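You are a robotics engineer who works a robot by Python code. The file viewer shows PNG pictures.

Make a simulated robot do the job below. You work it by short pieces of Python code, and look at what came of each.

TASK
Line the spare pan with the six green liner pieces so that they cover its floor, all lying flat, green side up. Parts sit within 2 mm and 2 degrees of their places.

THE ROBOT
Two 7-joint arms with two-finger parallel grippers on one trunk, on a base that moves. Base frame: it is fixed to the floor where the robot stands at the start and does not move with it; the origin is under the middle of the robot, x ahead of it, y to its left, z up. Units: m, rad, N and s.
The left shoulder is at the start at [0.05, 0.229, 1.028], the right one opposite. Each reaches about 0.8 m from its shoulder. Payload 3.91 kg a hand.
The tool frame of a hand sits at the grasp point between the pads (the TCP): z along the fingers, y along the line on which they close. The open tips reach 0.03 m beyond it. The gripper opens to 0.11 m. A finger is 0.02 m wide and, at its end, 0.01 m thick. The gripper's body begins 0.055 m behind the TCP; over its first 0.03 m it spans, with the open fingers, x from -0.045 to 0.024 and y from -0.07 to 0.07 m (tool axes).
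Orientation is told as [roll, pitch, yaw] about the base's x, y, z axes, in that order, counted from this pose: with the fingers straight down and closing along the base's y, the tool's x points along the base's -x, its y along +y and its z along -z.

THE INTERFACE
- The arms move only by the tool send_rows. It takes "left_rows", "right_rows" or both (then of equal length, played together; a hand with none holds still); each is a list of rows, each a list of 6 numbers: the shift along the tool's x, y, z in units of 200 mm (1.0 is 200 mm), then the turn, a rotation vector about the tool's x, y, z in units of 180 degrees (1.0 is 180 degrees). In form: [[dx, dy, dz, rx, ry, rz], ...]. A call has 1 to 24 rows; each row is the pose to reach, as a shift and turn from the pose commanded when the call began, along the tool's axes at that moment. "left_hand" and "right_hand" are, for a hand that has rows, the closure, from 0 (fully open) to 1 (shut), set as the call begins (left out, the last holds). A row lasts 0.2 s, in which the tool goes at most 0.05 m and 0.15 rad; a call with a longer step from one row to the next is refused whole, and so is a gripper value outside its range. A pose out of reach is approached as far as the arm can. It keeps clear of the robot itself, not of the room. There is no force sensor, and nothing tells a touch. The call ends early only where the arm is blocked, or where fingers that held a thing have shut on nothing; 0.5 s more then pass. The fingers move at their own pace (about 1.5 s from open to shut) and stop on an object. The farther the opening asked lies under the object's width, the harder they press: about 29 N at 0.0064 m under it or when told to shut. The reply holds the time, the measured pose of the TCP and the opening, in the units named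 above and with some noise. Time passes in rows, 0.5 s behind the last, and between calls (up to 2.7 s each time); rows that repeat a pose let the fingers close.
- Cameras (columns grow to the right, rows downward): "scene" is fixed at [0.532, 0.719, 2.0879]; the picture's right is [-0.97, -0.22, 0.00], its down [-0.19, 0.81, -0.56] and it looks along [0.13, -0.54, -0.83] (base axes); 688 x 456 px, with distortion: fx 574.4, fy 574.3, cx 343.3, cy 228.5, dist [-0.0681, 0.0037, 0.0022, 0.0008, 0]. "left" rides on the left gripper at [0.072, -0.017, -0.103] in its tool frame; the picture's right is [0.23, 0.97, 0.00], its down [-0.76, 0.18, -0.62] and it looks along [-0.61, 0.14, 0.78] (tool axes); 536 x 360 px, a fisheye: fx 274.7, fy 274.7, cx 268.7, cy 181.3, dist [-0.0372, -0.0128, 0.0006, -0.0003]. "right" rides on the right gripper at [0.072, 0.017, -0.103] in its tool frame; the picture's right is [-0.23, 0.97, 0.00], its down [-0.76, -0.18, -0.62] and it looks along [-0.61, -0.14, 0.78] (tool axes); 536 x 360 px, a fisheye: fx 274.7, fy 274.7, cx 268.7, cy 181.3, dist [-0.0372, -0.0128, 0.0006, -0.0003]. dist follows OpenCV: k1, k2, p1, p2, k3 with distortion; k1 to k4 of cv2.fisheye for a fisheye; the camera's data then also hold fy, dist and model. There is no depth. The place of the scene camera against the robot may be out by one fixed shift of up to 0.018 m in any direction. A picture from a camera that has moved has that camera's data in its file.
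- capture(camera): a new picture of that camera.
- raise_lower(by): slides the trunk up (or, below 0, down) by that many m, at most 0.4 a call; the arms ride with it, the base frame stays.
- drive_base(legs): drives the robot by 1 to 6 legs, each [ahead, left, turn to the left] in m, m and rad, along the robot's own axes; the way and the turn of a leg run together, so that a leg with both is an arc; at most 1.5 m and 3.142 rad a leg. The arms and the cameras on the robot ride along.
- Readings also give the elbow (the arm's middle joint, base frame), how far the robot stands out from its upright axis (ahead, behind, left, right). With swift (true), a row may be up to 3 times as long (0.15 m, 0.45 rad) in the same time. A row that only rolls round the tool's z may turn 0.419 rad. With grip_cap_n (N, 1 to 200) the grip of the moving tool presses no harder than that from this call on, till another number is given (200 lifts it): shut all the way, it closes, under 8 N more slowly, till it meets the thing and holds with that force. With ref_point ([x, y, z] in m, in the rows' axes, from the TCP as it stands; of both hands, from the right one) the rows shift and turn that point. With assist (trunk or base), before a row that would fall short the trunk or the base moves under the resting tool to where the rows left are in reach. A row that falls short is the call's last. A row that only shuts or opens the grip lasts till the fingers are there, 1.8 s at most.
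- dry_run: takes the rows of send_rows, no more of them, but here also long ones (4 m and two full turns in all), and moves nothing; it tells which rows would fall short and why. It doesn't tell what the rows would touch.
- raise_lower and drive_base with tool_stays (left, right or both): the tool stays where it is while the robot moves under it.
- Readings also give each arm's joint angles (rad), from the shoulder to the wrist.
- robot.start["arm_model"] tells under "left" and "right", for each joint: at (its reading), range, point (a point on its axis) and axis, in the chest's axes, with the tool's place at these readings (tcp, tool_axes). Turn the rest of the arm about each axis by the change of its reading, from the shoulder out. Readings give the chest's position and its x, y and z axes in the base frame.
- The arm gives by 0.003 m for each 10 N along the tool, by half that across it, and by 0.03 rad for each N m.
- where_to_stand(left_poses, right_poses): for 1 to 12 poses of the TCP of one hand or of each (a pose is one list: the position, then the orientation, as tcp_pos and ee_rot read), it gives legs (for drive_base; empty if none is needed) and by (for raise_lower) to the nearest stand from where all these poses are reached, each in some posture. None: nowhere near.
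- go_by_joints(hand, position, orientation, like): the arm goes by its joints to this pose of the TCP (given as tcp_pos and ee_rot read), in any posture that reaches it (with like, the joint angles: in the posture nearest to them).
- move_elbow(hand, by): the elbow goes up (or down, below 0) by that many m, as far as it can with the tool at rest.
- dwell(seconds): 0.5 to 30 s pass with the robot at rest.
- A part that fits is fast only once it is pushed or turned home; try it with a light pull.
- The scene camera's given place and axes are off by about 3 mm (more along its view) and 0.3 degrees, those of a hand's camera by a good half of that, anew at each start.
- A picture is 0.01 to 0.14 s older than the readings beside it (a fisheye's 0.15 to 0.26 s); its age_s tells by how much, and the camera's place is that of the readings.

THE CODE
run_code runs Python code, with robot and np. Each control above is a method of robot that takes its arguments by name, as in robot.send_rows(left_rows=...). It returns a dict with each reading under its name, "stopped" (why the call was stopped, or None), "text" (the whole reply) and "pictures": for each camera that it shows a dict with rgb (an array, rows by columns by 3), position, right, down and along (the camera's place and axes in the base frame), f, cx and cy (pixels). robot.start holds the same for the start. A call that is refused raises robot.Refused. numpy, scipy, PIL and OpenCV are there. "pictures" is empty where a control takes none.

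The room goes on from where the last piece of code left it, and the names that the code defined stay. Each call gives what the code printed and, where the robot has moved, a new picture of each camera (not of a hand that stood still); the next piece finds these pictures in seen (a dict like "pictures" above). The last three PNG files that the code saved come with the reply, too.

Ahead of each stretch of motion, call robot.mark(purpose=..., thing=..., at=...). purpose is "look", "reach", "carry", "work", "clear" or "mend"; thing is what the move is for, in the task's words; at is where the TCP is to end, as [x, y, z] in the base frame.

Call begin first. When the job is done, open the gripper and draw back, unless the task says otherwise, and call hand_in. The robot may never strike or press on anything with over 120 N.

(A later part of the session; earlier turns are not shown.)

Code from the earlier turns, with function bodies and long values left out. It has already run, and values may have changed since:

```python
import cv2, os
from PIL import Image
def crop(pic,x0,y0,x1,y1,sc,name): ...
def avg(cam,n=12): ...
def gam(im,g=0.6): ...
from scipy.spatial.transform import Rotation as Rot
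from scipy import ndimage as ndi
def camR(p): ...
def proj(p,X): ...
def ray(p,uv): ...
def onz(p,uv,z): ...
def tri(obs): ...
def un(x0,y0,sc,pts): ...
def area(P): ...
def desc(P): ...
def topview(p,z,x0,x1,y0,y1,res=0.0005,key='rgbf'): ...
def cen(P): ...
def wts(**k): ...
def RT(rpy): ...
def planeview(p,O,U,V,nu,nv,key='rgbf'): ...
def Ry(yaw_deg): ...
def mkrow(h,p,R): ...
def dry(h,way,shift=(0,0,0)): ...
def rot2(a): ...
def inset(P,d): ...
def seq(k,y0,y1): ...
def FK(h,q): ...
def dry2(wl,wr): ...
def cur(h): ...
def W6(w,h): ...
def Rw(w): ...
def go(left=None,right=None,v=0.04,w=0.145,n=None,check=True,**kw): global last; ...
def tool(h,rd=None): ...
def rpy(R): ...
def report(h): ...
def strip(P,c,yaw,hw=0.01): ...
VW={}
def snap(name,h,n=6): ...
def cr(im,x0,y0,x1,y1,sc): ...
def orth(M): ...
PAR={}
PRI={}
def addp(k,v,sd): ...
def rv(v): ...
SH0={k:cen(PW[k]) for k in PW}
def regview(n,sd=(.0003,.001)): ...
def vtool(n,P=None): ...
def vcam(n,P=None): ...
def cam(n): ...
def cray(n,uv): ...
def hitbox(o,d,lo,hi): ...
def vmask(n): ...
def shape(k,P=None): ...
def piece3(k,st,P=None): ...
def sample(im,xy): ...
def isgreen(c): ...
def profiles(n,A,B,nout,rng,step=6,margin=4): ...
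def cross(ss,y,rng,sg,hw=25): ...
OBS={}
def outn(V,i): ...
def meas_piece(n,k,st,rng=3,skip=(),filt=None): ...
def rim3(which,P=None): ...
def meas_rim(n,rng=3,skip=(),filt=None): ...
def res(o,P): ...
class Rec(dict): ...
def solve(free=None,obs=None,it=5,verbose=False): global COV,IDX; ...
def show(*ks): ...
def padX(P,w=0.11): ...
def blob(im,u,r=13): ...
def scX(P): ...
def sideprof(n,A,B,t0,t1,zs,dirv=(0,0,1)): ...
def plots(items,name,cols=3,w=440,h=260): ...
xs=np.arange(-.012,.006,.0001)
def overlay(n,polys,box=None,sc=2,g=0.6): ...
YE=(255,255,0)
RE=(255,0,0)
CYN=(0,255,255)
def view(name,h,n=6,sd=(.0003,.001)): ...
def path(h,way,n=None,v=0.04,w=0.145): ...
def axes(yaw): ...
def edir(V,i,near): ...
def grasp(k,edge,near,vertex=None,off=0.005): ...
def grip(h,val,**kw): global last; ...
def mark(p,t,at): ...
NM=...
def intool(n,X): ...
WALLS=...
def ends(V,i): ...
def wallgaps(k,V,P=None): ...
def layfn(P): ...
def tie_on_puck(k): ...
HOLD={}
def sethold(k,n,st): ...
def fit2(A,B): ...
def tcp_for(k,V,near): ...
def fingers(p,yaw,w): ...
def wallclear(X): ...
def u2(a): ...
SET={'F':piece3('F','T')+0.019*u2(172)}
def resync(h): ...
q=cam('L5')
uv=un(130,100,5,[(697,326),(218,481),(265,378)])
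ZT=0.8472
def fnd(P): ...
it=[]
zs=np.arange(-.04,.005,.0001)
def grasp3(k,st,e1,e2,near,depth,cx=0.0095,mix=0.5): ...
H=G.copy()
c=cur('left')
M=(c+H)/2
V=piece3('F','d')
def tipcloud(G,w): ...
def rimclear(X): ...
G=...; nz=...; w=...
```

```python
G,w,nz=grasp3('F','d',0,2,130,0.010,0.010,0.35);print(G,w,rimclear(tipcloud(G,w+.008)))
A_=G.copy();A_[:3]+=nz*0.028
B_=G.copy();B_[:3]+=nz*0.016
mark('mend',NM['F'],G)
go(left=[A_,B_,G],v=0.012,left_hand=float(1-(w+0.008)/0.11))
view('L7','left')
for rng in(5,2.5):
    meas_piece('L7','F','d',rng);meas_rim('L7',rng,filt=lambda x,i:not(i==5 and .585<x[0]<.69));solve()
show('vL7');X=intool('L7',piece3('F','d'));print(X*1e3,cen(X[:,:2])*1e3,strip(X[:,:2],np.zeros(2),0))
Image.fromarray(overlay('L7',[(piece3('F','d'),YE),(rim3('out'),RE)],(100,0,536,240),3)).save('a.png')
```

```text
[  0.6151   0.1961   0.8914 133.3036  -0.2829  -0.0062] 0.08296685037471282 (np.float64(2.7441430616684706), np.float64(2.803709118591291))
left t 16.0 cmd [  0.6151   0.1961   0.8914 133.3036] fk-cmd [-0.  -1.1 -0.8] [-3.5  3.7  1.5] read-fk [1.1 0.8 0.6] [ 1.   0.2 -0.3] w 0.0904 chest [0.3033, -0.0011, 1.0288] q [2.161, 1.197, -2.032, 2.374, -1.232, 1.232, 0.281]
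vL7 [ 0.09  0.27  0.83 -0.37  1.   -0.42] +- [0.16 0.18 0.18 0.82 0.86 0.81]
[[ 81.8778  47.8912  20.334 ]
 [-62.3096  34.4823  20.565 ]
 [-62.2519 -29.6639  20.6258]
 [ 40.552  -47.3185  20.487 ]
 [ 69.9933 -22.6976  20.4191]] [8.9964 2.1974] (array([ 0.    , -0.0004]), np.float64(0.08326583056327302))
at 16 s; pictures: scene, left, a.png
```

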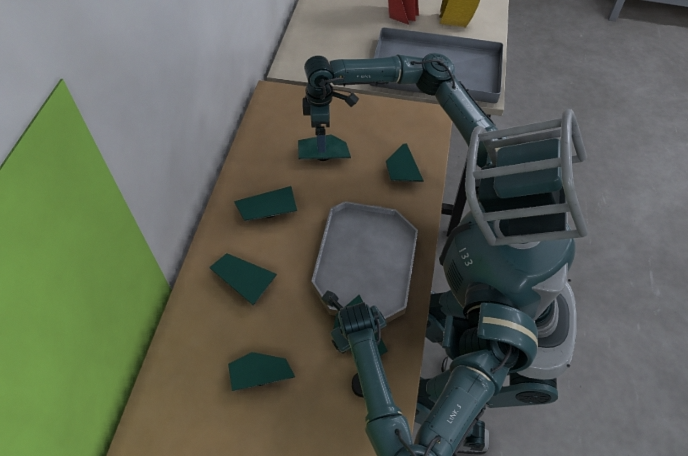

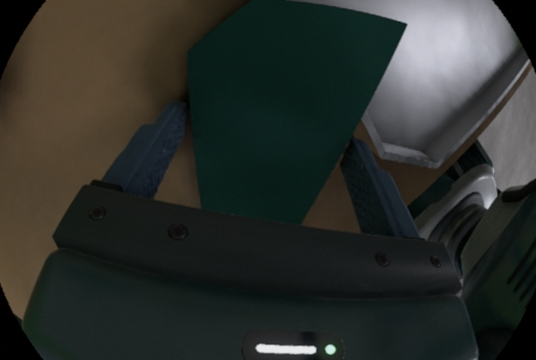

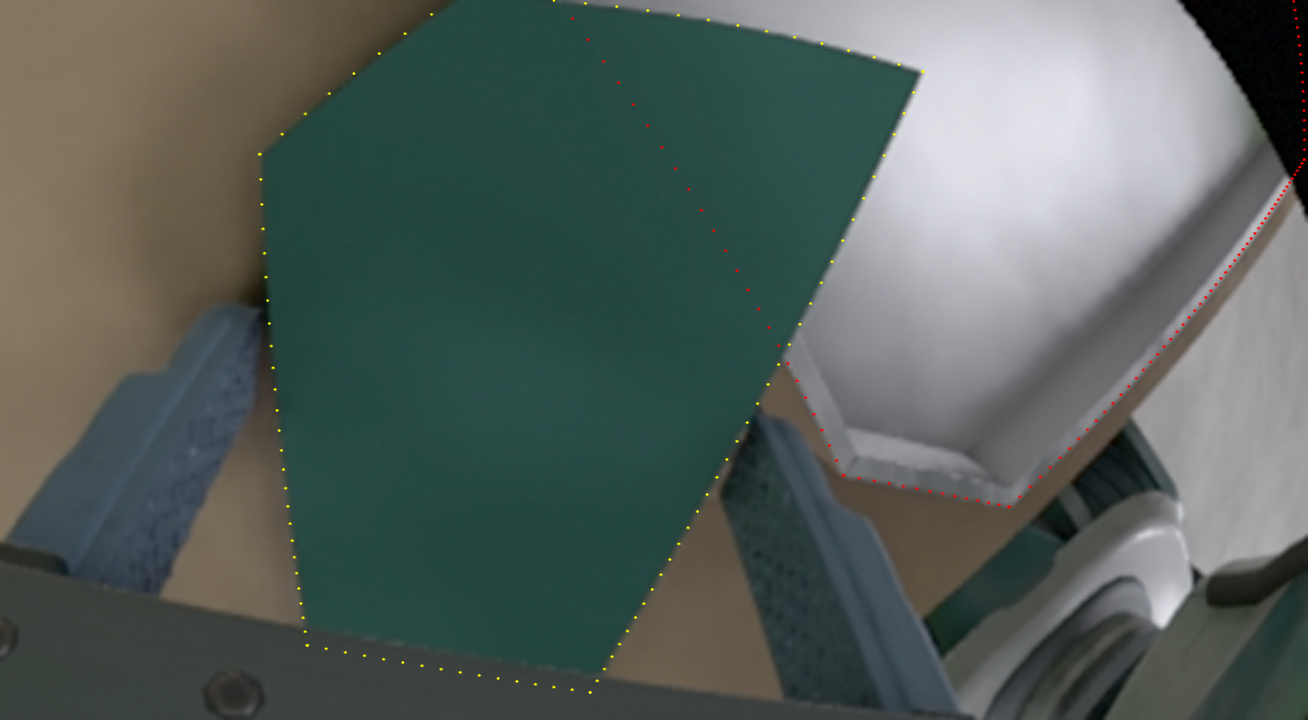

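```python
def held(k,n,h,ref=None,rngs=(8,4,2.5),tie=0.003):
    view(n,h);st=n
    p,R=vtool(n);V=HOLD[k]@R.T+p;S=np.c_[shape(k),np.zeros(len(V))]
    Rr=Rot.align_vectors(V-V.mean(0),S-S.mean(0))[0].as_matrix();t=V.mean(0)-Rr@S.mean(0)
    ax=np.cross([0,0,1],Rr[:,2]);ax=ax/max(np.linalg.norm(ax),1e-12)*np.arccos(min(1,Rr[2,2]));Z=rv(ax).T@Rr
    addp('p'+k+st,[t[0],t[1],np.arctan2(Z[1,0],Z[0,0]),t[2],ax[0],ax[1]],[.02,.02,.2,.02,.2,.2])
    for rng in rngs:
        meas_piece(n,k,st,rng);solve(free=['p'+k+st],obs=[(n,k)])
    X=intool(n,piece3(k,st));print(n,'in tool',np.round(X*1e3,1).tolist(),'\n change',np.round((X-HOLD[k])*1e3,1).tolist(),'n',len(OBS[n,k]['e']),'rms',np.sqrt(np.mean(res(OBS[n,k],PAR)**2)))
    return X
sethold('F','L7','d')
grip('left',1.0,grip_cap_n=15)
held('F','L8','left')
c=cur('left');c[:3]+=nz*0.010
go(left=[c],v=0.006)
held('F','L9','left')
Image.fromarray(overlay('L9',[(piece3('F','L9'),YE),(rim3('out'),RE)],(100,0,536,240),3)).save('a.png')
```

```text
left t 16.8 cmd [  0.6151   0.1961   0.8914 133.3036] fk-cmd [ 0.9 -0.3 -1.1] [-2.3  5.1  2.3] read-fk [1.8 0.6 1.5] [-0.2 -1.2 -1.1] w 0.0828 chest [0.3033, -0.0011, 1.0288] q [2.159, 1.197, -2.032, 2.37, -1.232, 1.234, 0.278]
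L8 in tool [[81.5, 48.3, 18.9], [-62.7, 34.9, 18.6], [-62.7, -29.2, 18.2], [40.1, -46.9, 18.2], [69.6, -22.3, 18.4]] 
 change [[-0.4, 0.4, -1.4], [-0.4, 0.5, -1.9], [-0.4, 0.5, -2.5], [-0.4, 0.4, -2.3], [-0.4, 0.4, -2.0]] n 58 rms 0.518878074985586
left t 17.9 cmd [  0.6151   0.1988   0.901  133.3036] fk-cmd [ 1.4  0.6 -0.3] [-2.1  4.1  2.8] read-fk [0.6 0.5 1.4] [-0.5 -0.2 -1.6] w 0.0828 chest [0.3034, -0.0011, 1.0288] q [2.178, 1.21, -2.011, 2.361, -1.201, 1.267, 0.265]
L9 in tool [[81.5, 48.4, 19.2], [-62.7, 35.0, 18.8], [-62.6, -29.1, 18.0], [40.2, -46.8, 18.0], [69.6, -22.1, 18.3]] 
 change [[-0.4, 0.6, -1.1], [-0.4, 0.6, -1.8], [-0.4, 0.6, -2.7], [-0.4, 0.6, -2.5], [-0.4, 0.6, -2.1]] n 63 rms 0.7632711059008036
at 18 s; pictures: scene, left, a.png
```

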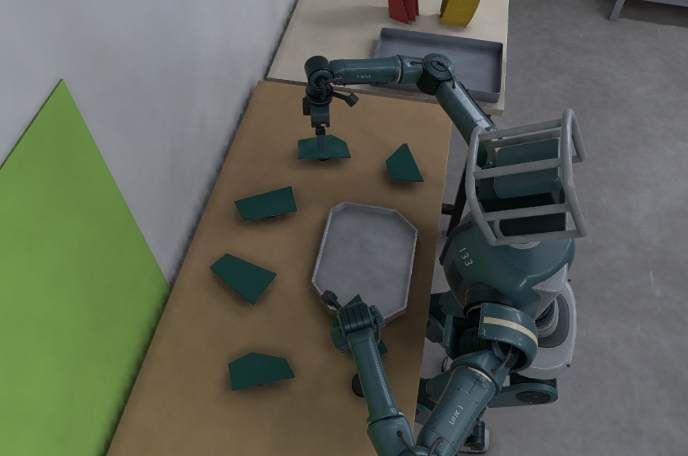

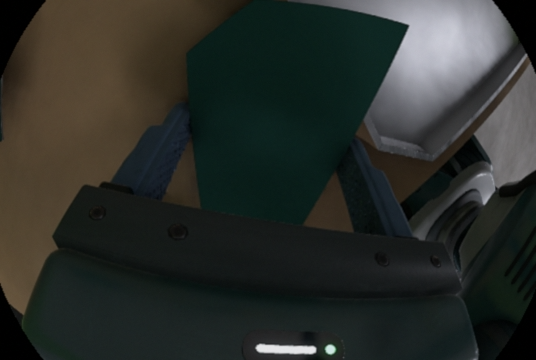

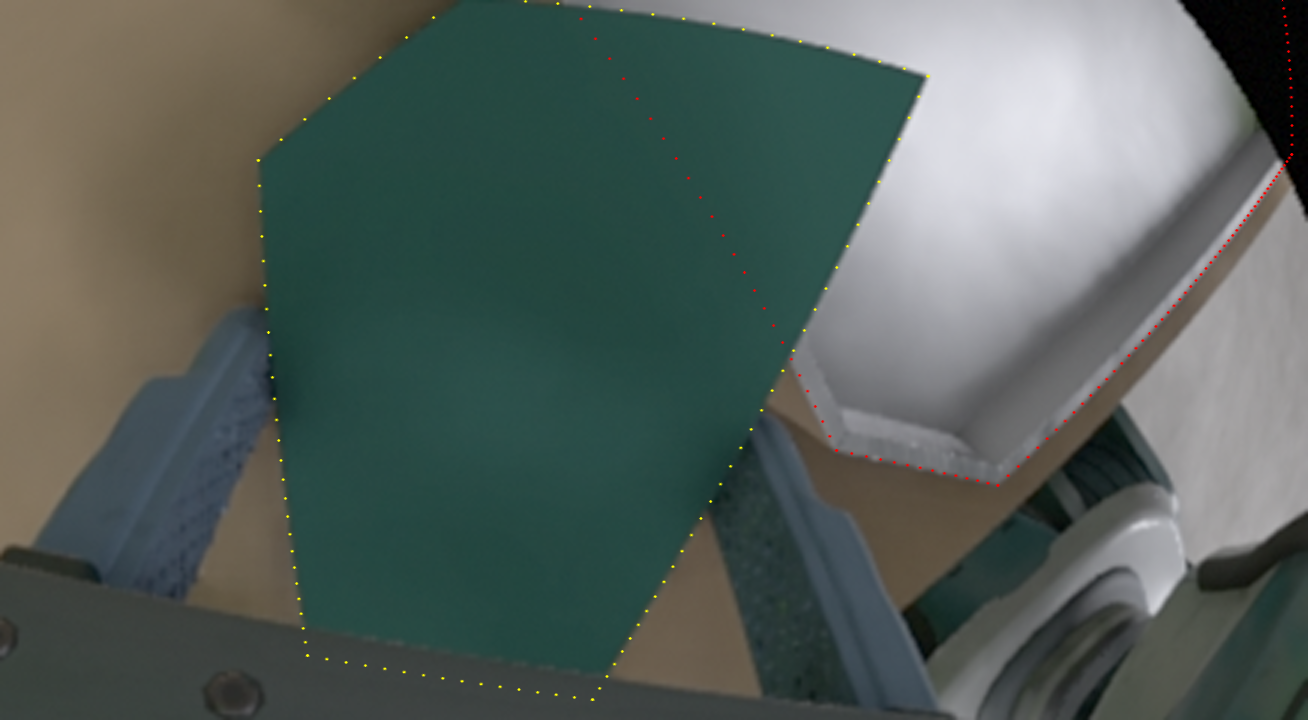

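```python
sethold('F','L9','L9')
SET['F']=piece3('F','T')+0.018*u2(172)
t,y=tcp_for('F',SET['F'],77);print(t,y,wallclear(SET['F']),wallclear(np.vstack(fingers(t,y,0.088))))
c=cur('left')
mark('carry',NM['F'],[*t,0.892])
go(left=[[c[0]+.002,c[1]-.002,0.925,c[3]-1,-0.18,0],[c[0]+.012,c[1]-.045,0.936,c[3]-9,-0.05,0],[t[0]-.012,t[1]+.045,0.932,y+7,0,0],[*t,0.918,y,0,0]],v=0.025)
X=held('F','L10','left')
def occl(n,polys,m=5):
    q=cam(n);M=np.zeros(q['rgb'].shape[:2],np.uint8)
    for V in polys:
        for dz in(0,.003,.006):
            D=np.concatenate([np.linspace(V[i],V[(i+1)%len(V)],20) for i in range(len(V))])-[0,0,dz];cv2.fillPoly(M,[np.round(proj(q,D)).astype(np.int32)],1)
    Dm=ndi.distance_transform_edt(M==0)
    def f(x,i): u=proj(q,x)[0]; return Dm[int(u[1]+.5),int(u[0]+.5)]>m
    return f
for rng in(5,2.5):
    meas_rim('L10',rng,filt=occl('L10',[piece3('F','L10')]));solve()
show('vL10','zrim','gap');print((piece3('F','L10')-SET['F'])*1e3)
Image.fromarray(overlay('L10',[(piece3('F','L10'),YE),(rim3('out'),RE),(rim3('in'),CYN)],(0,0,536,280),2.5)).save('a.png')
```

```text
[ 0.698  -0.0857] 81.82371960502451 [ 14.7   3.9  29.7 100.9 182.6 156.9  86.6  18.7] [ 28.2  57.2  88.2 107.  200.8 205.6 112.6   2.6]
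left t 21.5 cmd [ 0.698  -0.0857  0.918  81.8237] fk-cmd [-0.2 -0.7 -0.7] [-3.4  1.1 -1.4] read-fk [0.8 1.2 2.8] [-2.9 -2.3  1.4] w 0.0828 chest [0.3034, -0.0011, 1.0292] q [1.991, -0.007, -1.787, 1.506, -1.129, 1.395, -0.286]
L10 in tool [[81.5, 48.6, 19.3], [-62.6, 35.1, 19.4], [-62.6, -29.0, 18.0], [40.2, -46.6, 17.3], [69.7, -22.0, 17.8]] 
 change [[0.0, 0.2, 0.1], [0.1, 0.1, 0.6], [0.1, 0.1, 0.0], [0.1, 0.2, -0.6], [0.1, 0.2, -0.5]] n 62 rms 0.5761609662048987
vL10 [0.04 0.04 0.68 0.28 0.75 0.52] +- [0.22 0.24 0.19 0.93 0.92 0.89]
zrim [880.7] +- [0.77]
gap [0.97 1.09] +- [0.34 0.37]
[[-0.2708 -0.5751 31.7021]
 [-0.0642 -0.4151 30.9122]
 [ 0.0154 -0.5128 31.8266]
 [-0.1415 -0.7187 32.7775]
 [-0.3462 -0.5778 32.624 ]]
at 22 s; pictures: scene, left, a.png
```

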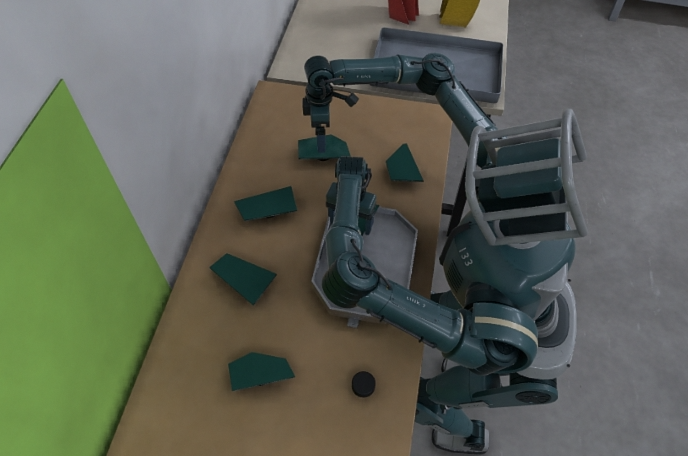

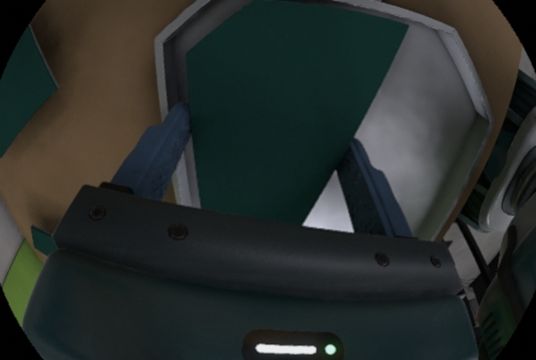

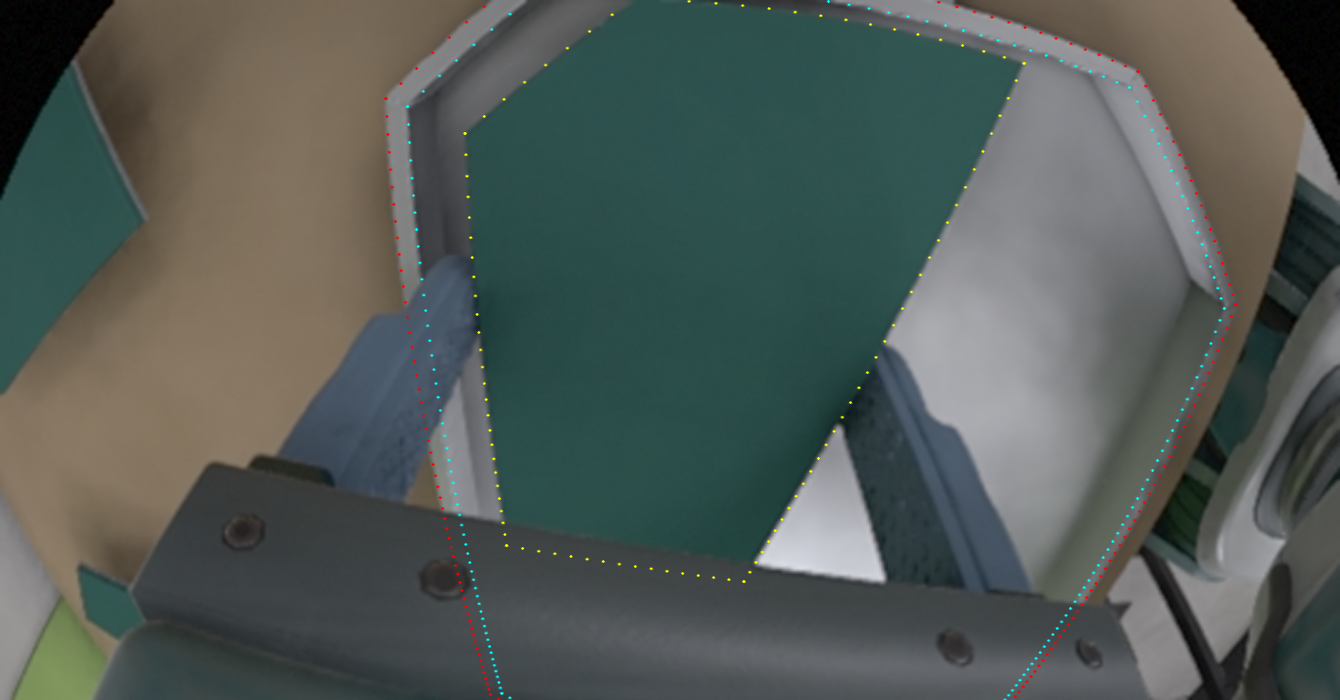

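```python
ZF=PAR['zrim'][0]-0.020
go(left=[[t[0],t[1]+.0003,ZF+0.0308,y]],v=0.012)
grip('left',1-0.0885/0.11)
addp('zlay',[ZF+0.006],.003)
def laid(k,st,n,V0,filt=None,rngs=(8,4,2.5),skip=()):
    if 'p'+k+st not in PAR:
        th,tt=fit2(shape(k),V0);addp('p'+k+st,[*tt,th],[.02,.02,.2])
    for rng in rngs:
        meas_piece(n,k,st,rng,filt=filt,skip=skip)
        if (n,k) in OBS: solve(free=['p'+k+st],obs=[x for x in OBS if OBS[x].get('k')==k and OBS[x].get('st')==st])
def err(k,st):
    V=piece3(k,st);T=piece3(k,'T');print(k,st,'centre off',np.round((cen(V[:,:2])-cen(T[:,:2]))*1e3,2),'deg',round(np.degrees(fit2(T,V)[0]),2),'wall gaps',np.round(wallgaps(k,V)*1e3,1))
view('L11','left');laid('F','s','L11',SET['F']);meas_rim('L11',4);solve();meas_rim('L11',2.5);meas_piece('L11','F','s',2.5);solve()
show('vL11','zrim','zlay','gap');err('F','s');print(intool('L11',piece3('F','s'))*1e3)
Image.fromarray(overlay('L11',[(piece3('F','s'),YE),(rim3('out'),RE),(rim3('in'),CYN)],(0,0,536,280),2.5)).save('a.png')
```

```text
left t 22.8 cmd [ 0.698  -0.0854  0.8915 81.8237] fk-cmd [ 0.3 -0.1 -0.8] [-4.7  1.4  1. ] read-fk [0.2 1.  2.1] [-1.5 -2.5 -1.1] w 0.0828 chest [0.3033, -0.0011, 1.0292] q [1.951, -0.009, -1.822, 1.527, -1.168, 1.347, -0.269]
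left t 23.7 cmd [ 0.698  -0.0854  0.8915 81.8237] fk-cmd [ 0.6  0.3 -0.6] [-1.   1.3  1.9] read-fk [-0.1  0.6  1.9] [-0.7  1.  -3. ] w 0.0887 chest [0.3033, -0.0012, 1.0293] q [1.951, -0.01, -1.822, 1.525, -1.168, 1.351, -0.269]
vL11 [-0.29 -0.08 -0.05  0.47  0.68 -0.64] +- [0.19 0.2  0.18 0.9  0.95 0.83]
zrim [880.73] +- [0.74]
zlay [866.25] +- [0.78]
gap [0.99 1.05] +- [0.34 0.36]
F s centre off [-17.15   2.07] deg -0.09 wall gaps [18.  18.1 13.9 13.9  3.5  3.7]
[[ 82.5402  48.228   25.228 ]
 [-61.8408  34.4761  25.0503]
 [-61.6551 -29.7583  24.8531]
 [ 41.3979 -47.2011  24.8962]
 [ 70.7634 -22.222   25.0005]]
at 24 s; pictures: scene, left, a.png
```

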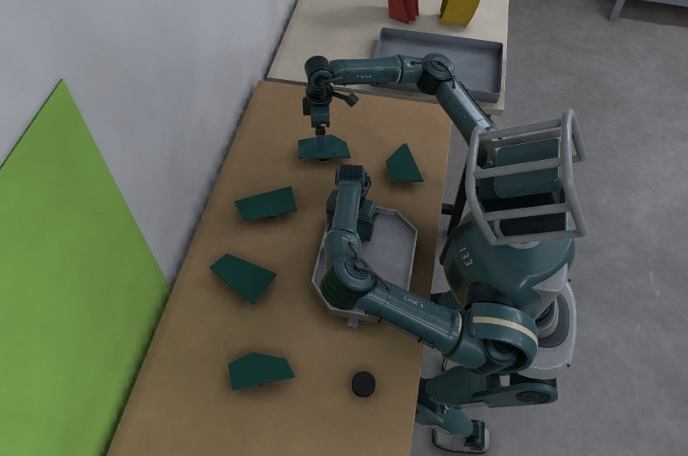

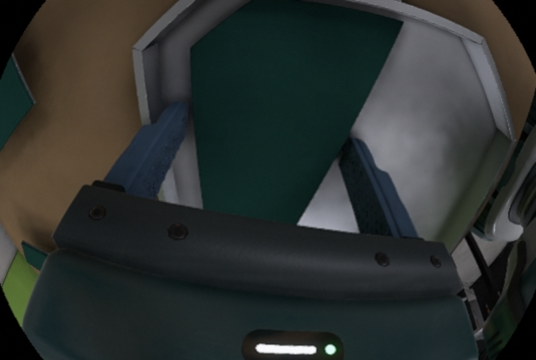

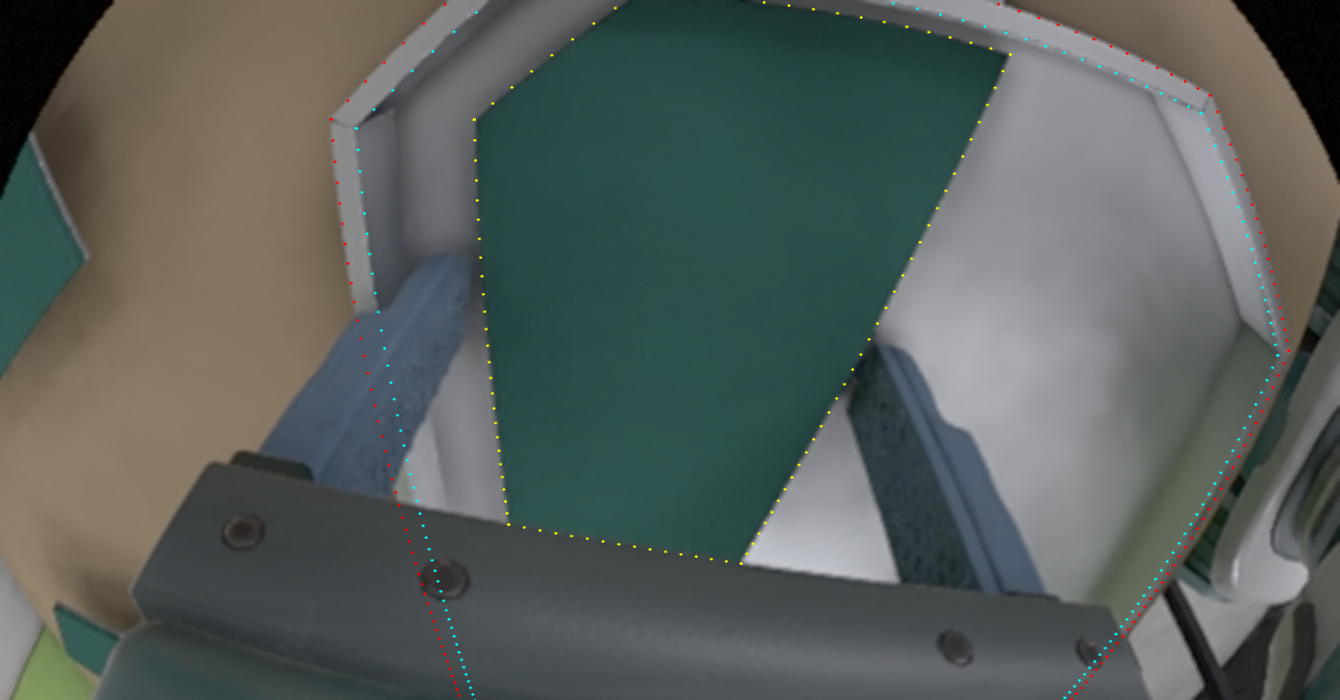

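```python
def seat(k):
    T=piece3(k,'T');I=rim3('in');N=np.array([outn(I,j)[:2] for i,j in WALLS[k]]);d=np.linalg.lstsq(N,np.full(len(N),PAR['gap'][0]),rcond=None)[0]
    return T+np.r_[d,0]
def pushplan(k,st,edge,near,V1=None,over=0.0004,back=0.004,th=0.0102):
    V0=piece3(k,st);V1=seat(k) if V1 is None else V1;c0=cen(V0[:,:2]);c1=cen(V1[:,:2]);d=(c1-c0)/np.linalg.norm(c1-c0)
    n0=outn(V0,edge)[:2];p0=c0+d*((V0[edge,:2]-c0)@n0)/(d@n0);a,tt=fit2(V0,V1);p1=rot2(a)@p0+tt;n1=outn(V1,edge)[:2]
    return np.r_[p0+n0*th-d*back,edir(V0,edge,near)],np.r_[p1+n1*th+d*over,edir(V1,edge,near)]
P0,P1=pushplan('F','s',0,77);print(P0,P1)
ZF=PAR['zlay'][0]-0.0058;zp=ZF+0.0318
c=cur('left')
mark('reach',NM['F'],[*P0[:2],zp])
go(left=[[c[0],c[1],zp+0.012,c[3]]],n=2)
go(left=[[P0[0]+.008,P0[1]-.002,zp+0.012,P0[2]+1],[P0[0],P0[1],zp+0.008,P0[2]],[P0[0],P0[1],zp,P0[2]]],n=8,left_hand=1.0)
print(last['left_gripper_width'])
assert last['left_gripper_width']<0.003
mark('work',NM['F'],[*P1[:2],zp])
go(left=[[P1[0],P1[1],zp,P1[2]]],v=0.005)
view('L12','left');laid('F','p','L12',seat('F'));meas_rim('L12',4);solve();meas_rim('L12',2.5);meas_piece('L12','F','p',2.5);solve()
show('vL12','zrim','zlay','gap');err('F','p');print(intool('L12',piece3('F','p'))*1e3)
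Image.fromarray(overlay('L12',[(piece3('F','p'),YE),(rim3('out'),RE),(rim3('in'),CYN)],(0,0,536,280),2.5)).save('a.png')
```

```text
[ 0.6423 -0.0851 76.4392] [ 0.6647 -0.0887 76.5263]
left t 24.5 cmd [ 0.698  -0.0854  0.9042 81.8237] fk-cmd [ 0.3  0.  -0.5] [-1.7  0.3  0. ] read-fk [0.4 0.8 1.2] [-0.   2.  -1.1] w 0.0887 chest [0.3033, -0.0011, 1.0293] q [1.969, -0.007, -1.803, 1.518, -1.152, 1.374, -0.276]
left t 26.5 cmd [ 0.6423 -0.0851  0.8922 76.4392] fk-cmd [ 0.3 -0.6  3.5] [-3.5 -9.3  1.6] read-fk [0.2 0.4 1.9] [-1.  -0.9 -2.7] w 0.0398 chest [0.303, -0.001, 1.0293] q [1.993, 0.002, -1.777, 1.719, -1.18, 1.321, -0.18]
0.0398
Traceback (most recent call last):
  File "code27", line 16, in <module>
    assert last['left_gripper_width']<0.003
           ^^^^^^^^^^^^^^^^^^^^^^^^^^^^^^^^
AssertionError
at 27 s; pictures: scene, left
```

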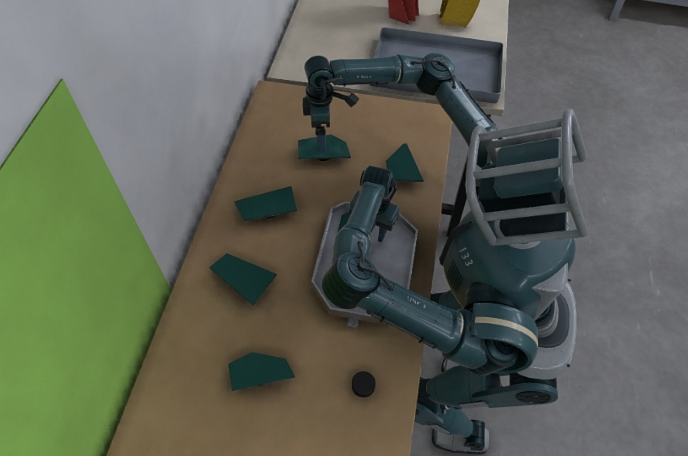

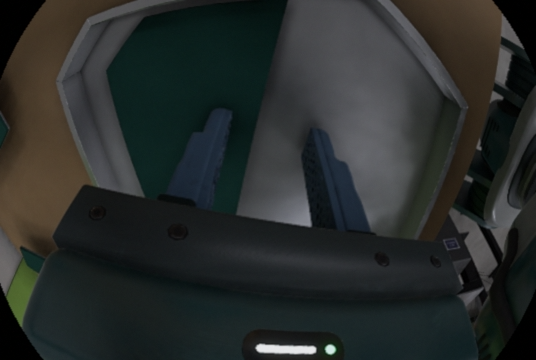

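```python
def look(n,h,items,rimfilt=None):
    view(n,h);meas_rim(n,5,filt=rimfilt)
    if (n,'rim') in OBS: solve(free=['v'+n],obs=[(n,'rim')])
    for k,st,V in items: laid(k,st,n,V)
    meas_rim(n,2.5,filt=rimfilt);solve(it=3);show('v'+n,'zrim','zlay','gap')
    for k,st,V in items: err(k,st)
    Image.fromarray(overlay(n,[(piece3(k,st),YE) for k,st,V in items]+[(rim3('out'),RE),(rim3('in'),CYN)],(0,0,536,280),2.5)).save('a.png')
look('L12','left',[('F','s2',piece3('F','s'))]);print(intool('L12',piece3('F','s2'))*1e3)
P0,P1=pushplan('F','s2',0,77,th=0.0302,back=0.005);print(P0,P1)
c=cur('left');mark('mend',NM['F'],[*P0[:2],zp+0.008])
go(left=[[c[0],c[1],zp+0.009,c[3]],[P0[0],P0[1],zp+0.008,P0[2]]],n=4,left_hand=1-0.04/0.11,grip_cap_n=200)
look('L13','left',[('F','s3',piece3('F','s2'))]);print(intool('L13',piece3('F','s3'))*1e3)
```

```text
vL12 [-1.   -0.56  0.53 -0.04  1.58 -0.79] +- [0.18 0.17 0.15 0.92 0.9  0.82]
zrim [880.7] +- [0.74]
zlay [866.24] +- [0.77]
gap [0.76 1.08] +- [0.33 0.36]
F s2 centre off [-14.63   6.53] deg 0.17 wall gaps [15.4 15.1 15.4 15.2  7.7  7.6]
[[  67.5226  -16.5274   30.7297]
 [ -77.5212  -15.7573   30.4899]
 [ -83.7537  -79.7      30.9228]
 [  17.0655 -107.3401   31.2773]
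 [  48.7728  -85.4164   31.1766]]
[ 0.6276 -0.0639 76.7961] [ 0.6478 -0.0732 76.6216]
left t 29.1 cmd [ 0.6276 -0.0639  0.9002 76.7961] fk-cmd [-0.4 -0.6  0.9] [-1.9 -4.3 -5.9] read-fk [0.7 0.9 0.9] [-1.5 -1.1  1.5] w 0.0399 chest [0.3032, -0.001, 1.0287] q [2.03, 0.065, -1.777, 1.827, -1.161, 1.304, -0.147]
vL13 [ 1.76 -1.67 -1.07 -0.99 -1.9  -0.19] +- [0.17 0.16 0.15 0.89 0.92 0.81]
zrim [881.11] +- [0.73]
zlay [866.66] +- [0.77]
gap [1.1  0.84] +- [0.33 0.36]
F s3 centre off [-14.14   5.89] deg 0.2 wall gaps [15.4 14.9 14.9 14.7  7.4  7.2]
[[  84.0895  -33.5692   34.1714]
 [ -60.8615  -32.8252   33.9377]
 [ -67.1184  -96.7293   34.2658]
 [  33.6636 -124.3559   34.5717]
 [  65.3471 -102.4505   34.506 ]]
at 29 s; pictures: scene, left, a.png
```

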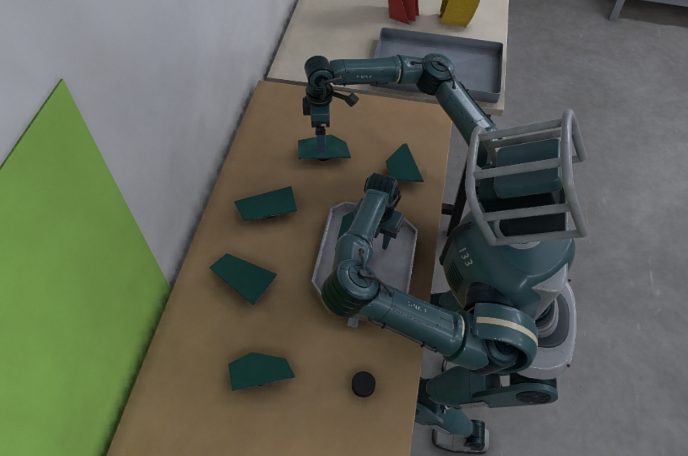

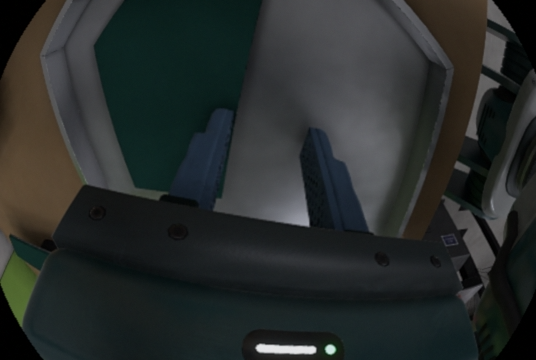

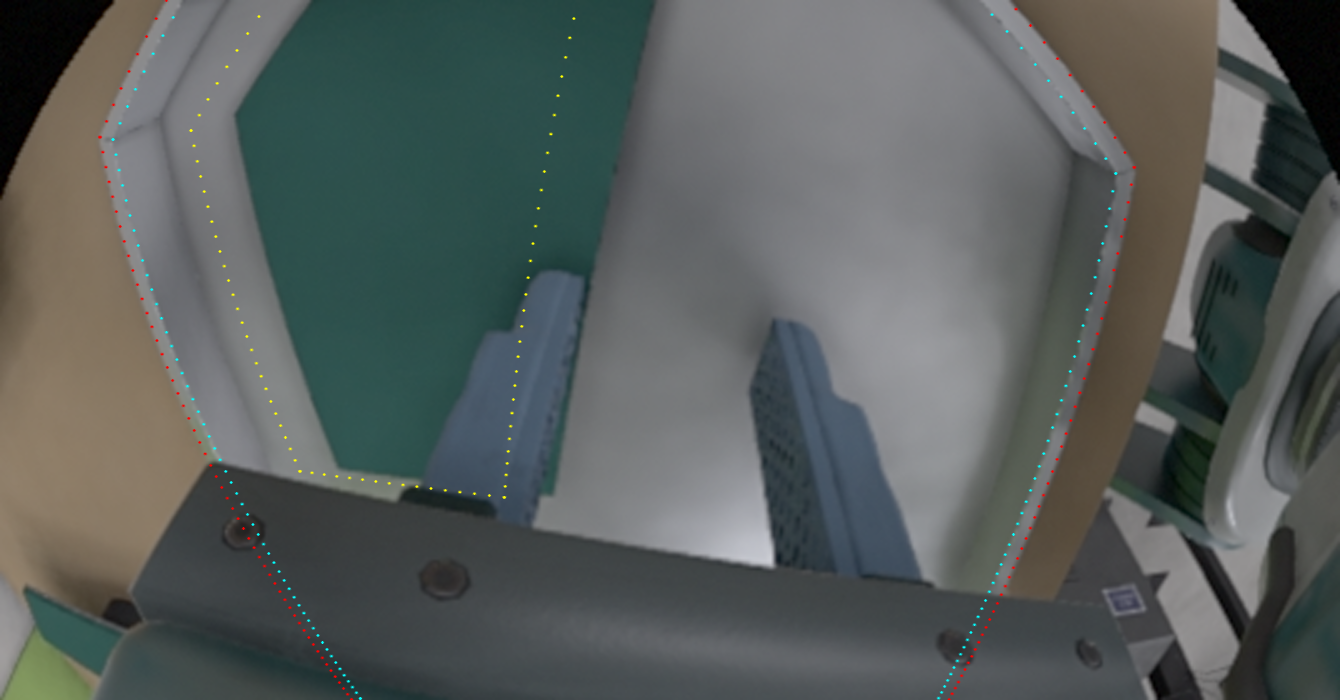

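```python
for n in['L12','L13']: PRI['v'+n]=(np.zeros(6),np.array([.002]*3+[.003]*3))
for n in VW:
    if n not in('S0','L0','R0','L1','R1','L12','L13'): PRI['v'+n]=(np.zeros(6),np.array([.0005]*3+[.0015]*3))
def view(name,h,n=6,sd=(.0006,.0015)):
    snap(name,h,n);regview(name,sd);vmask(name)
def coarse(n,k,V0,span=0.025,aspan=12):
    q=cam(n);im=cv2.GaussianBlur(q['rgbf'],(0,0),1);g=np.where(isgreen(np.moveaxis(im,2,0)),1.,-1.)*(VW[n]['dist_ok']>2);H,W=g.shape
    def ring(d): P=inset(V0[:,:2],d);return np.concatenate([np.linspace(P[i],P[(i+1)%len(P)],12) for i in range(len(P))])
    Pi=np.r_[ring(.002),ring(.005)];Po=np.r_[ring(-.002),ring(-.005)];c=cen(V0[:,:2]);wt=np.r_[np.ones(len(Pi)),-np.ones(len(Po))];best=(-1e9,)
    d=np.arange(-span,span+1e-9,.001);D=np.stack(np.meshgrid(d,d),-1).reshape(-1,2)
    for a in np.radians(np.arange(-aspan,aspan+.1,1.5)):
        X=((np.r_[Pi,Po]-c)@rot2(a).T+c)[None]+D[:,None];uv=np.round(proj(q,np.c_[X.reshape(-1,2),np.full(X.size//2,V0[0,2])])).astype(int)
        sc=g[np.clip(uv[:,1],0,H-1),np.clip(uv[:,0],0,W-1)].reshape(len(D),-1)@wt-np.linalg.norm(D,axis=1)*20-abs(a);i=sc.argmax()
        if sc[i]>best[0]: best=(sc[i],a,D[i])
    print('coarse',best);return np.c_[(V0[:,:2]-c)@rot2(best[1]).T+c+best[2],V0[:,2]]
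V=coarse('L13','F',piece3('F','s2'));PAR.pop('pFs3');laid('F','s3','L13',V);solve();err('F','s3');show('vL13','vL12','zrim','zlay','gap','ztop','m_left','pad','b_left','br_left')
coarse('L12','F',piece3('F','s2'));print(len(OBS['L12','F']['e']),np.sqrt(np.mean(res(OBS['L12','F'],PAR)**2)))
Image.fromarray(np.vstack([overlay(n,[(piece3('F',st),YE),(rim3('out'),RE),(rim3('in'),CYN),(rim3('in')-[0,0,.02],CYN)],(0,0,536,250),2.5) for n,st in[('L12','s2'),('L13','s3')]])).save('a.png')
```

```text
coarse (np.float64(118.69933407243253), np.float64(0.0), array([-0.015, -0.001]))
F s3 centre off [-28.59   5.3 ] deg -0.09 wall gaps [29.5 29.6 24.  24.   7.2  7.4]
vL13 [ 2.41 -2.72 -1.1   0.49  2.16  0.49] +- [0.34 0.3  0.25 1.6  2.09 1.35]
vL12 [-1.53 -0.79  0.79  0.6   1.32 -1.68] +- [0.35 0.3  0.22 1.91 2.02 1.39]
zrim [880.65] +- [0.78]
zlay [866.48] +- [0.82]
gap [1.15 1.11] +- [0.34 0.37]
ztop [879.48] +- [0.8]
m_left [-1.16  1.45  1.02  1.27 -3.94  1.34] +- [0.26 0.19 0.62 0.75 0.97 1.32]
pad [ 9.74 29.66  0.71] +- [0.1  0.57 0.17]
b_left [26.84] +- [72.82]
br_left [277.49] +- [113.94]
coarse (np.float64(152.5595456890891), np.float64(0.0), array([-0.022,  0.001]))
20 1.9262679259997122
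at 29 s; pictures: a.png
```

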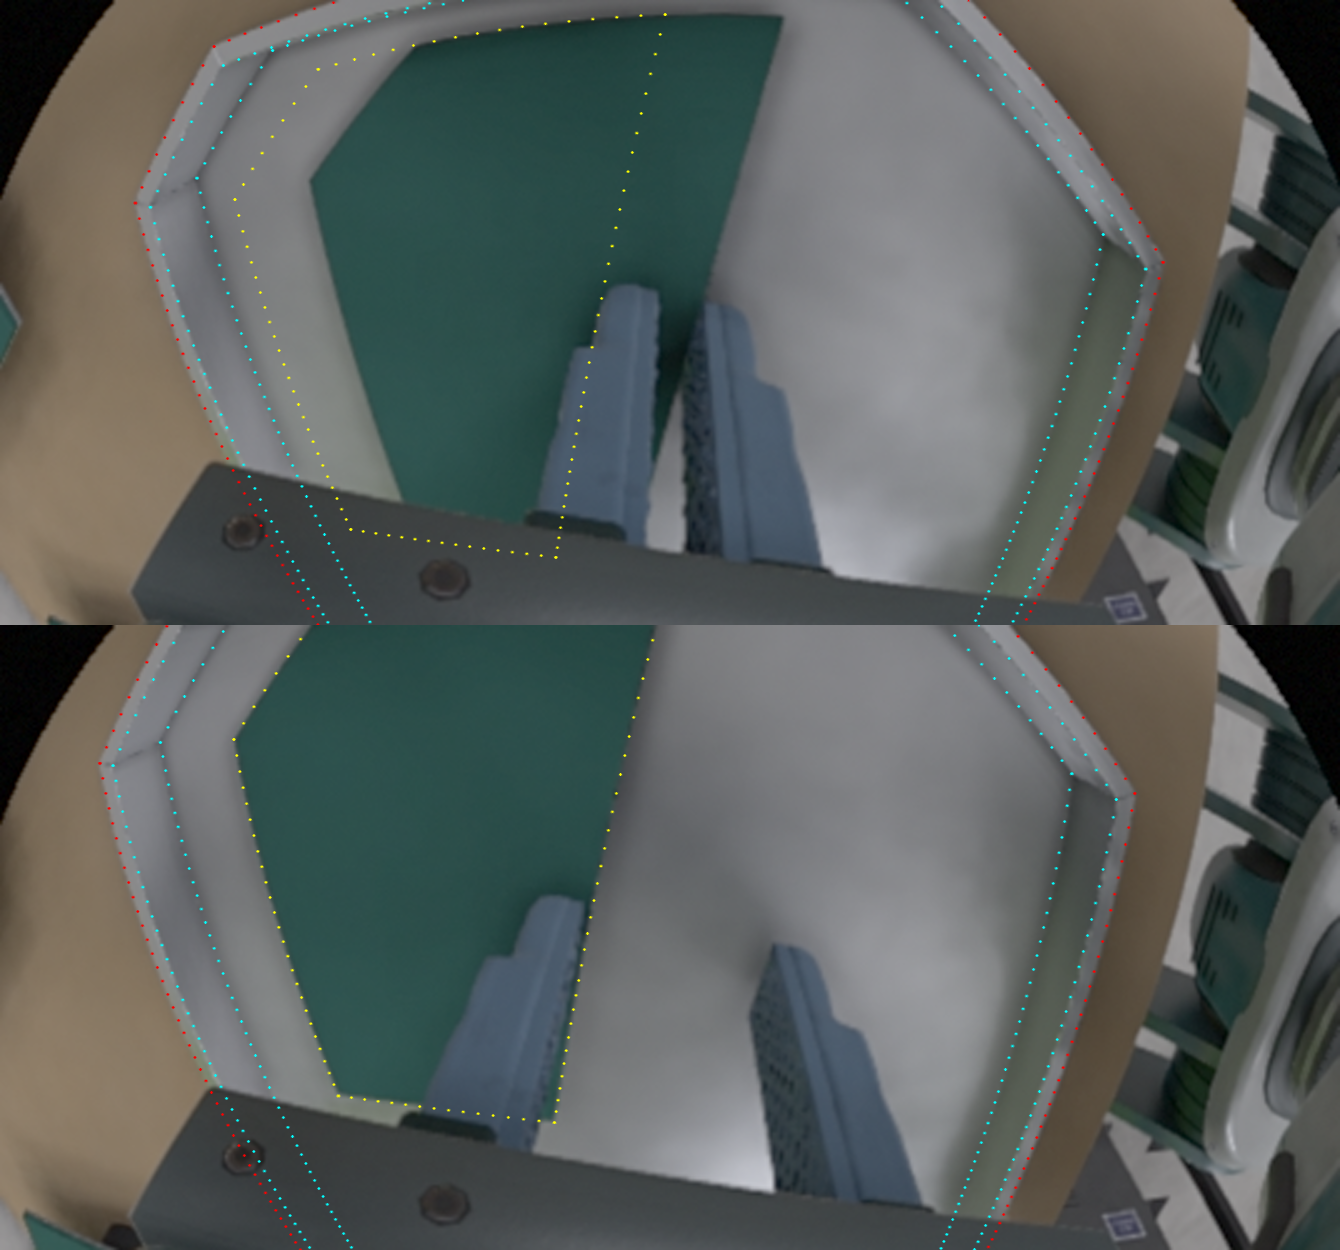

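```python
def dropview(n):
    for x in list(OBS):
        if OBS[x].get('n')==n: OBS.pop(x)
dropview('L12');dropview('L13')
look('L14','left',[('F','s4',piece3('F','s3'))]);print(intool('L14',piece3('F','s4'))*1e3)
assert len(OBS['L14','F']['e'])>40
P0,P1=pushplan('F','s4',0,77,th=0.0302,back=0.005);print(P0,P1)
c=cur('left');mark('work',NM['F'],[*P1[:2],zp])
go(left=[[P0[0]+.002,P0[1],zp+0.008,P0[2]],[P0[0],P0[1],zp+0.003,P0[2]],[P0[0]+.002,P0[1]-.0004,zp,P0[2]],[P1[0],P1[1],zp,P1[2]]],v=0.006)
look('L15','left',[('F','p',seat('F'))]);print(intool('L15',piece3('F','p'))*1e3)
```

```text
vL14 [ 1.85 -2.13 -1.01  0.09  0.24 -0.25] +- [0.27 0.27 0.22 1.16 1.31 1.07]
zrim [880.92] +- [0.77]
zlay [866.9] +- [0.81]
gap [1.28 0.99] +- [0.34 0.37]
F s4 centre off [-28.68   5.39] deg -0.13 wall gaps [29.7 29.9 24.2 24.3  7.4  7.6]
[[  87.4172  -18.8028   33.913 ]
 [ -57.3993  -19.0295   33.7676]
 [ -63.2202  -82.9012   33.9706]
 [  37.6081 -109.8658   34.1605]
 [  69.141   -87.7531   34.12  ]]
[ 0.6108 -0.0741 76.3239] [ 0.6458 -0.0818 76.4524]
left t 31.8 cmd [ 0.6458 -0.0818  0.8922 76.4524] fk-cmd [-0.6 -0.4 -0.9] [-1.3 -1.6  0.9] read-fk [0.  2.2 0.8] [ 0.4 -2.2 -1.2] w 0.0395 chest [0.3032, -0.001, 1.0288] q [1.99, 0.009, -1.792, 1.719, -1.176, 1.312, -0.194]
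vL15 [-0.34 -0.43 -0.51  0.49  2.24 -0.58] +- [0.25 0.25 0.2  1.23 1.08 1.01]
zrim [881.01] +- [0.77]
zlay [867.13] +- [0.81]
gap [1.24 1.08] +- [0.34 0.37]
F p centre off [ 0.79 -2.25] deg -0.21 wall gaps [ 0.3  0.6 -1.  -0.9 -1.1 -0.7]
[[  75.9253  -30.1175   24.273 ]
 [ -68.8097  -30.5074   24.0938]
 [ -74.5338  -94.3409   23.9745]
 [  26.2812 -121.1557   24.0518]
 [  57.7668  -99.0208   24.1296]]
at 32 s; pictures: scene, left, a.png
```

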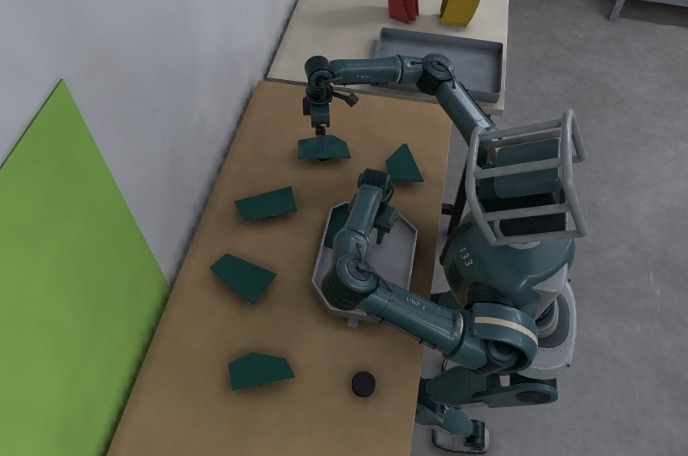

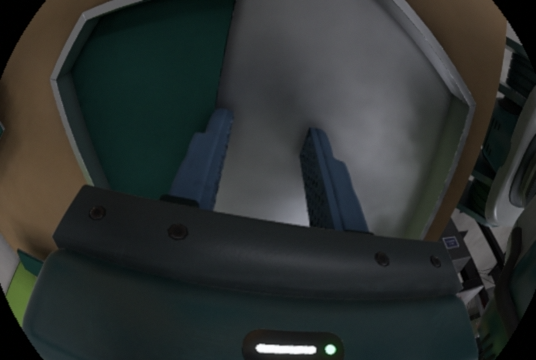

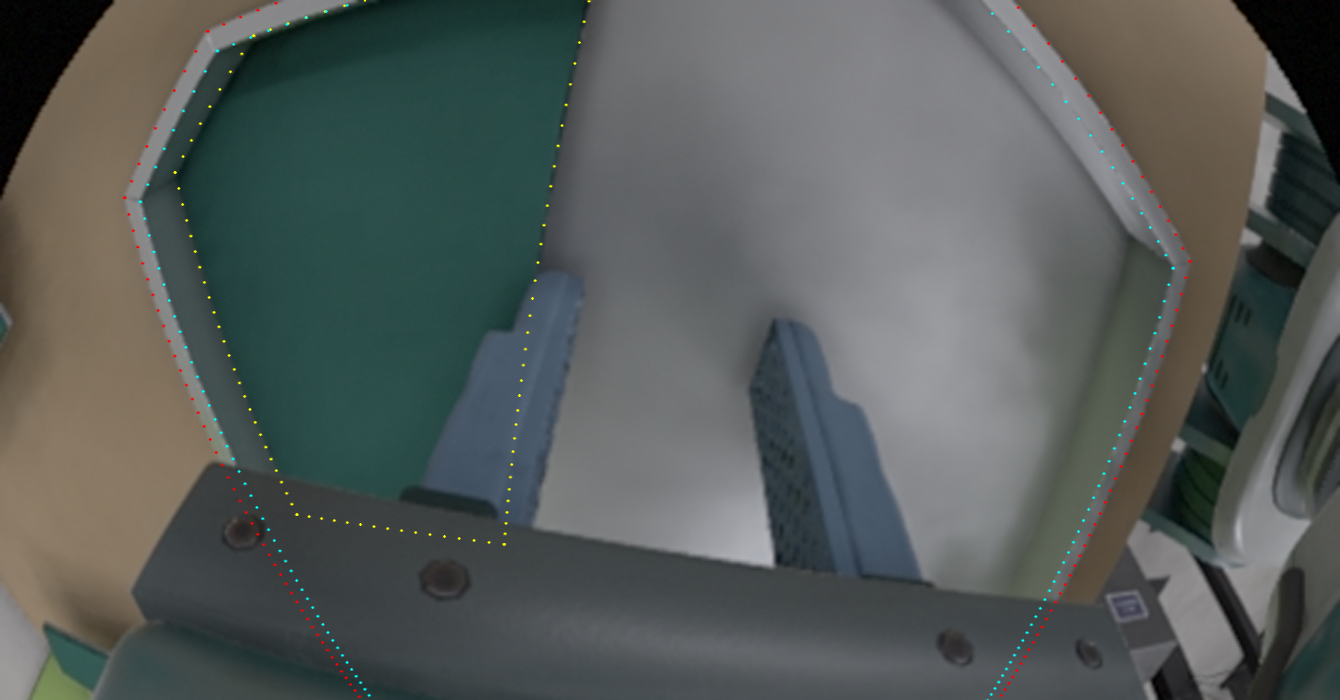

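```python
dropview('L14');meas_piece('L15','F','p',2.5,skip=(2,3,4))
OBS['Fseat']=dict(t='fn',fn=lambda P:(wallgaps('F',piece3('F','p',P),P)-.0003)/.001)
solve();err('F','p');show('gap','ztop','zlay','zrim')
GA,wA,_=grasp3('A','0',3,0,15,0.009,0.0095,0.35);print(GA,wA)
V=piece3('E','0')[:,:2];yE=edir(V,3,26);ex,ey=axes(yE);print('E vertex',(V[1]-cen(V))@ex)
gE,wE=strip(V,cen(V)+ex*((V[1]-cen(V))@ex)*0.5,yE);print(gE,wE,yE)
c=cur('left');ex,ey=axes(c[3])
mark('clear',NM['F'],[*gE,0.965])
wl=[[*(c[:2]+ey*.004),c[2]+.004,c[3]],[*(c[:2]+ey*.006+[0,.01]),0.925,c[3]-1],[0.70,0.06,0.965,60],[*gE,0.965,yE]]
print(np.round(path('left',wl),3))
a=GA.copy();a[2]+=0.025
go(left=wl,right=[a,GA],left_hand=float(1-(wE+0.016)/0.11),right_hand=float(1-(wA+0.014)/0.11))
view('L16','left');view('R3','right')
for rng in(6,2.5):
    meas_piece('L16','E','0',rng);meas_piece('L16','D','0',rng);meas_rim('L16',rng);meas_piece('R3','A','0',rng);meas_piece('R3','C','0',rng);meas_rim('R3',rng);solve()
show('vL16','vR3','ztop','gap','m_right','o_right','o_left');X=intool('R3',piece3('A','0'));print(X*1e3,cen(X[:,:2])*1e3,strip(X[:,:2],np.zeros(2),0))
```

```text
F p centre off [ 0.51 -0.63] deg 0.14 wall gaps [0.8 0.5 0.3 0.2 0.5 0.4]
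gap [1.09 1.1 ] +- [0.32 0.36]
ztop [879.6] +- [0.79]
zlay [866.43] +- [0.81]
zrim [880.77] +- [0.77]
[ 0.8435 -0.3372  0.9006 18.996   0.      0.    ] 0.08195871209031556
E vertex -0.007015834792010594
[0.8208 0.3183] 0.07750773268333795 26.07518144330912
[[ 0.641 -0.077  0.91  76.172  0.     0.   ]
 [ 0.644 -0.054  0.937 73.696  0.     0.   ]
 [ 0.658 -0.023  0.951 70.041  0.     0.   ]
 [ 0.674  0.009  0.959 66.188  0.     0.   ]
 [ 0.691  0.042  0.964 62.202  0.     0.   ]
 [ 0.707  0.076  0.965 58.053  0.     0.   ]
 [ 0.723  0.109  0.965 53.821  0.     0.   ]
 [ 0.739  0.143  0.965 49.526  0.     0.   ]
 [ 0.754  0.177  0.965 45.167  0.     0.   ]
 [ 0.77   0.21   0.965 40.741  0.     0.   ]
 [ 0.786  0.244  0.965 36.249  0.     0.   ]
 [ 0.802  0.278  0.965 31.687  0.     0.   ]
 [ 0.815  0.305  0.965 27.895  0.     0.   ]
 [ 0.82   0.317  0.965 26.262  0.     0.   ]
 [ 0.821  0.318  0.965 26.075  0.     0.   ]]
left t 35.1 cmd [ 0.8208  0.3183  0.965  26.0752] fk-cmd [ 3. -0. -2.] [-0.2  3.3 -0.9] read-fk [2.5 1.  0.6] [-3.7  0.3 -0.2] w 0.0938 chest [0.3033, -0.001, 1.0291] q [1.957, 0.855, -1.77, 1.382, -1.34, 1.714, -2.168]
right t 35.1 cmd [ 0.8435 -0.3372  0.9006 18.996 ] fk-cmd [-0.9  0.1 -3.8] [-3.9  5.3  4.6] read-fk [1.1 0.4 0.9] [ 2.9 -2.5 -2.1] w 0.0961 chest [0.3033, -0.001, 1.0291] q [1.665, 0.86, -1.531, 1.325, -1.539, 1.7, -3.011]
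vL16 [-0.42 -1.17  0.36 -1.21 -0.22 -0.54] +- [0.34 0.3  0.29 1.12 1.32 1.02]
vR3 [ 1.18  0.1   1.52 -1.41 -1.4   3.21] +- [0.33 0.33 0.3  0.98 1.35 1.05]
ztop [879.21] +- [0.78]
gap [0.95 1.03] +- [0.3  0.33]
m_right [ 3.03 -0.79 -0.67 -5.62 -1.51 -1.15] +- [0.3  0.22 0.63 1.19 1.44 1.31]
o_right [ 0.01  0.15 -0.31  1.46  0.31 -0.65] +- [0.54 0.53 0.52 1.15 1.27 1.23]
o_left [-0.05  0.2   0.27 -0.36  1.05 -0.34] +- [0.54 0.53 0.52 0.67 0.84 1.21]
[[-58.2134 -32.643   18.5071]
 [ 37.3806 -44.9214  19.0384]
 [ 76.9613  -9.7372  19.1677]
 [ 84.1988  46.8955  19.0783]
 [-61.0675  34.6333  18.3404]] [10.1354  2.7937] (array([ 0.    , -0.0004]), np.float64(0.08202870082655758))
at 35 s; pictures: scene, right, left
```

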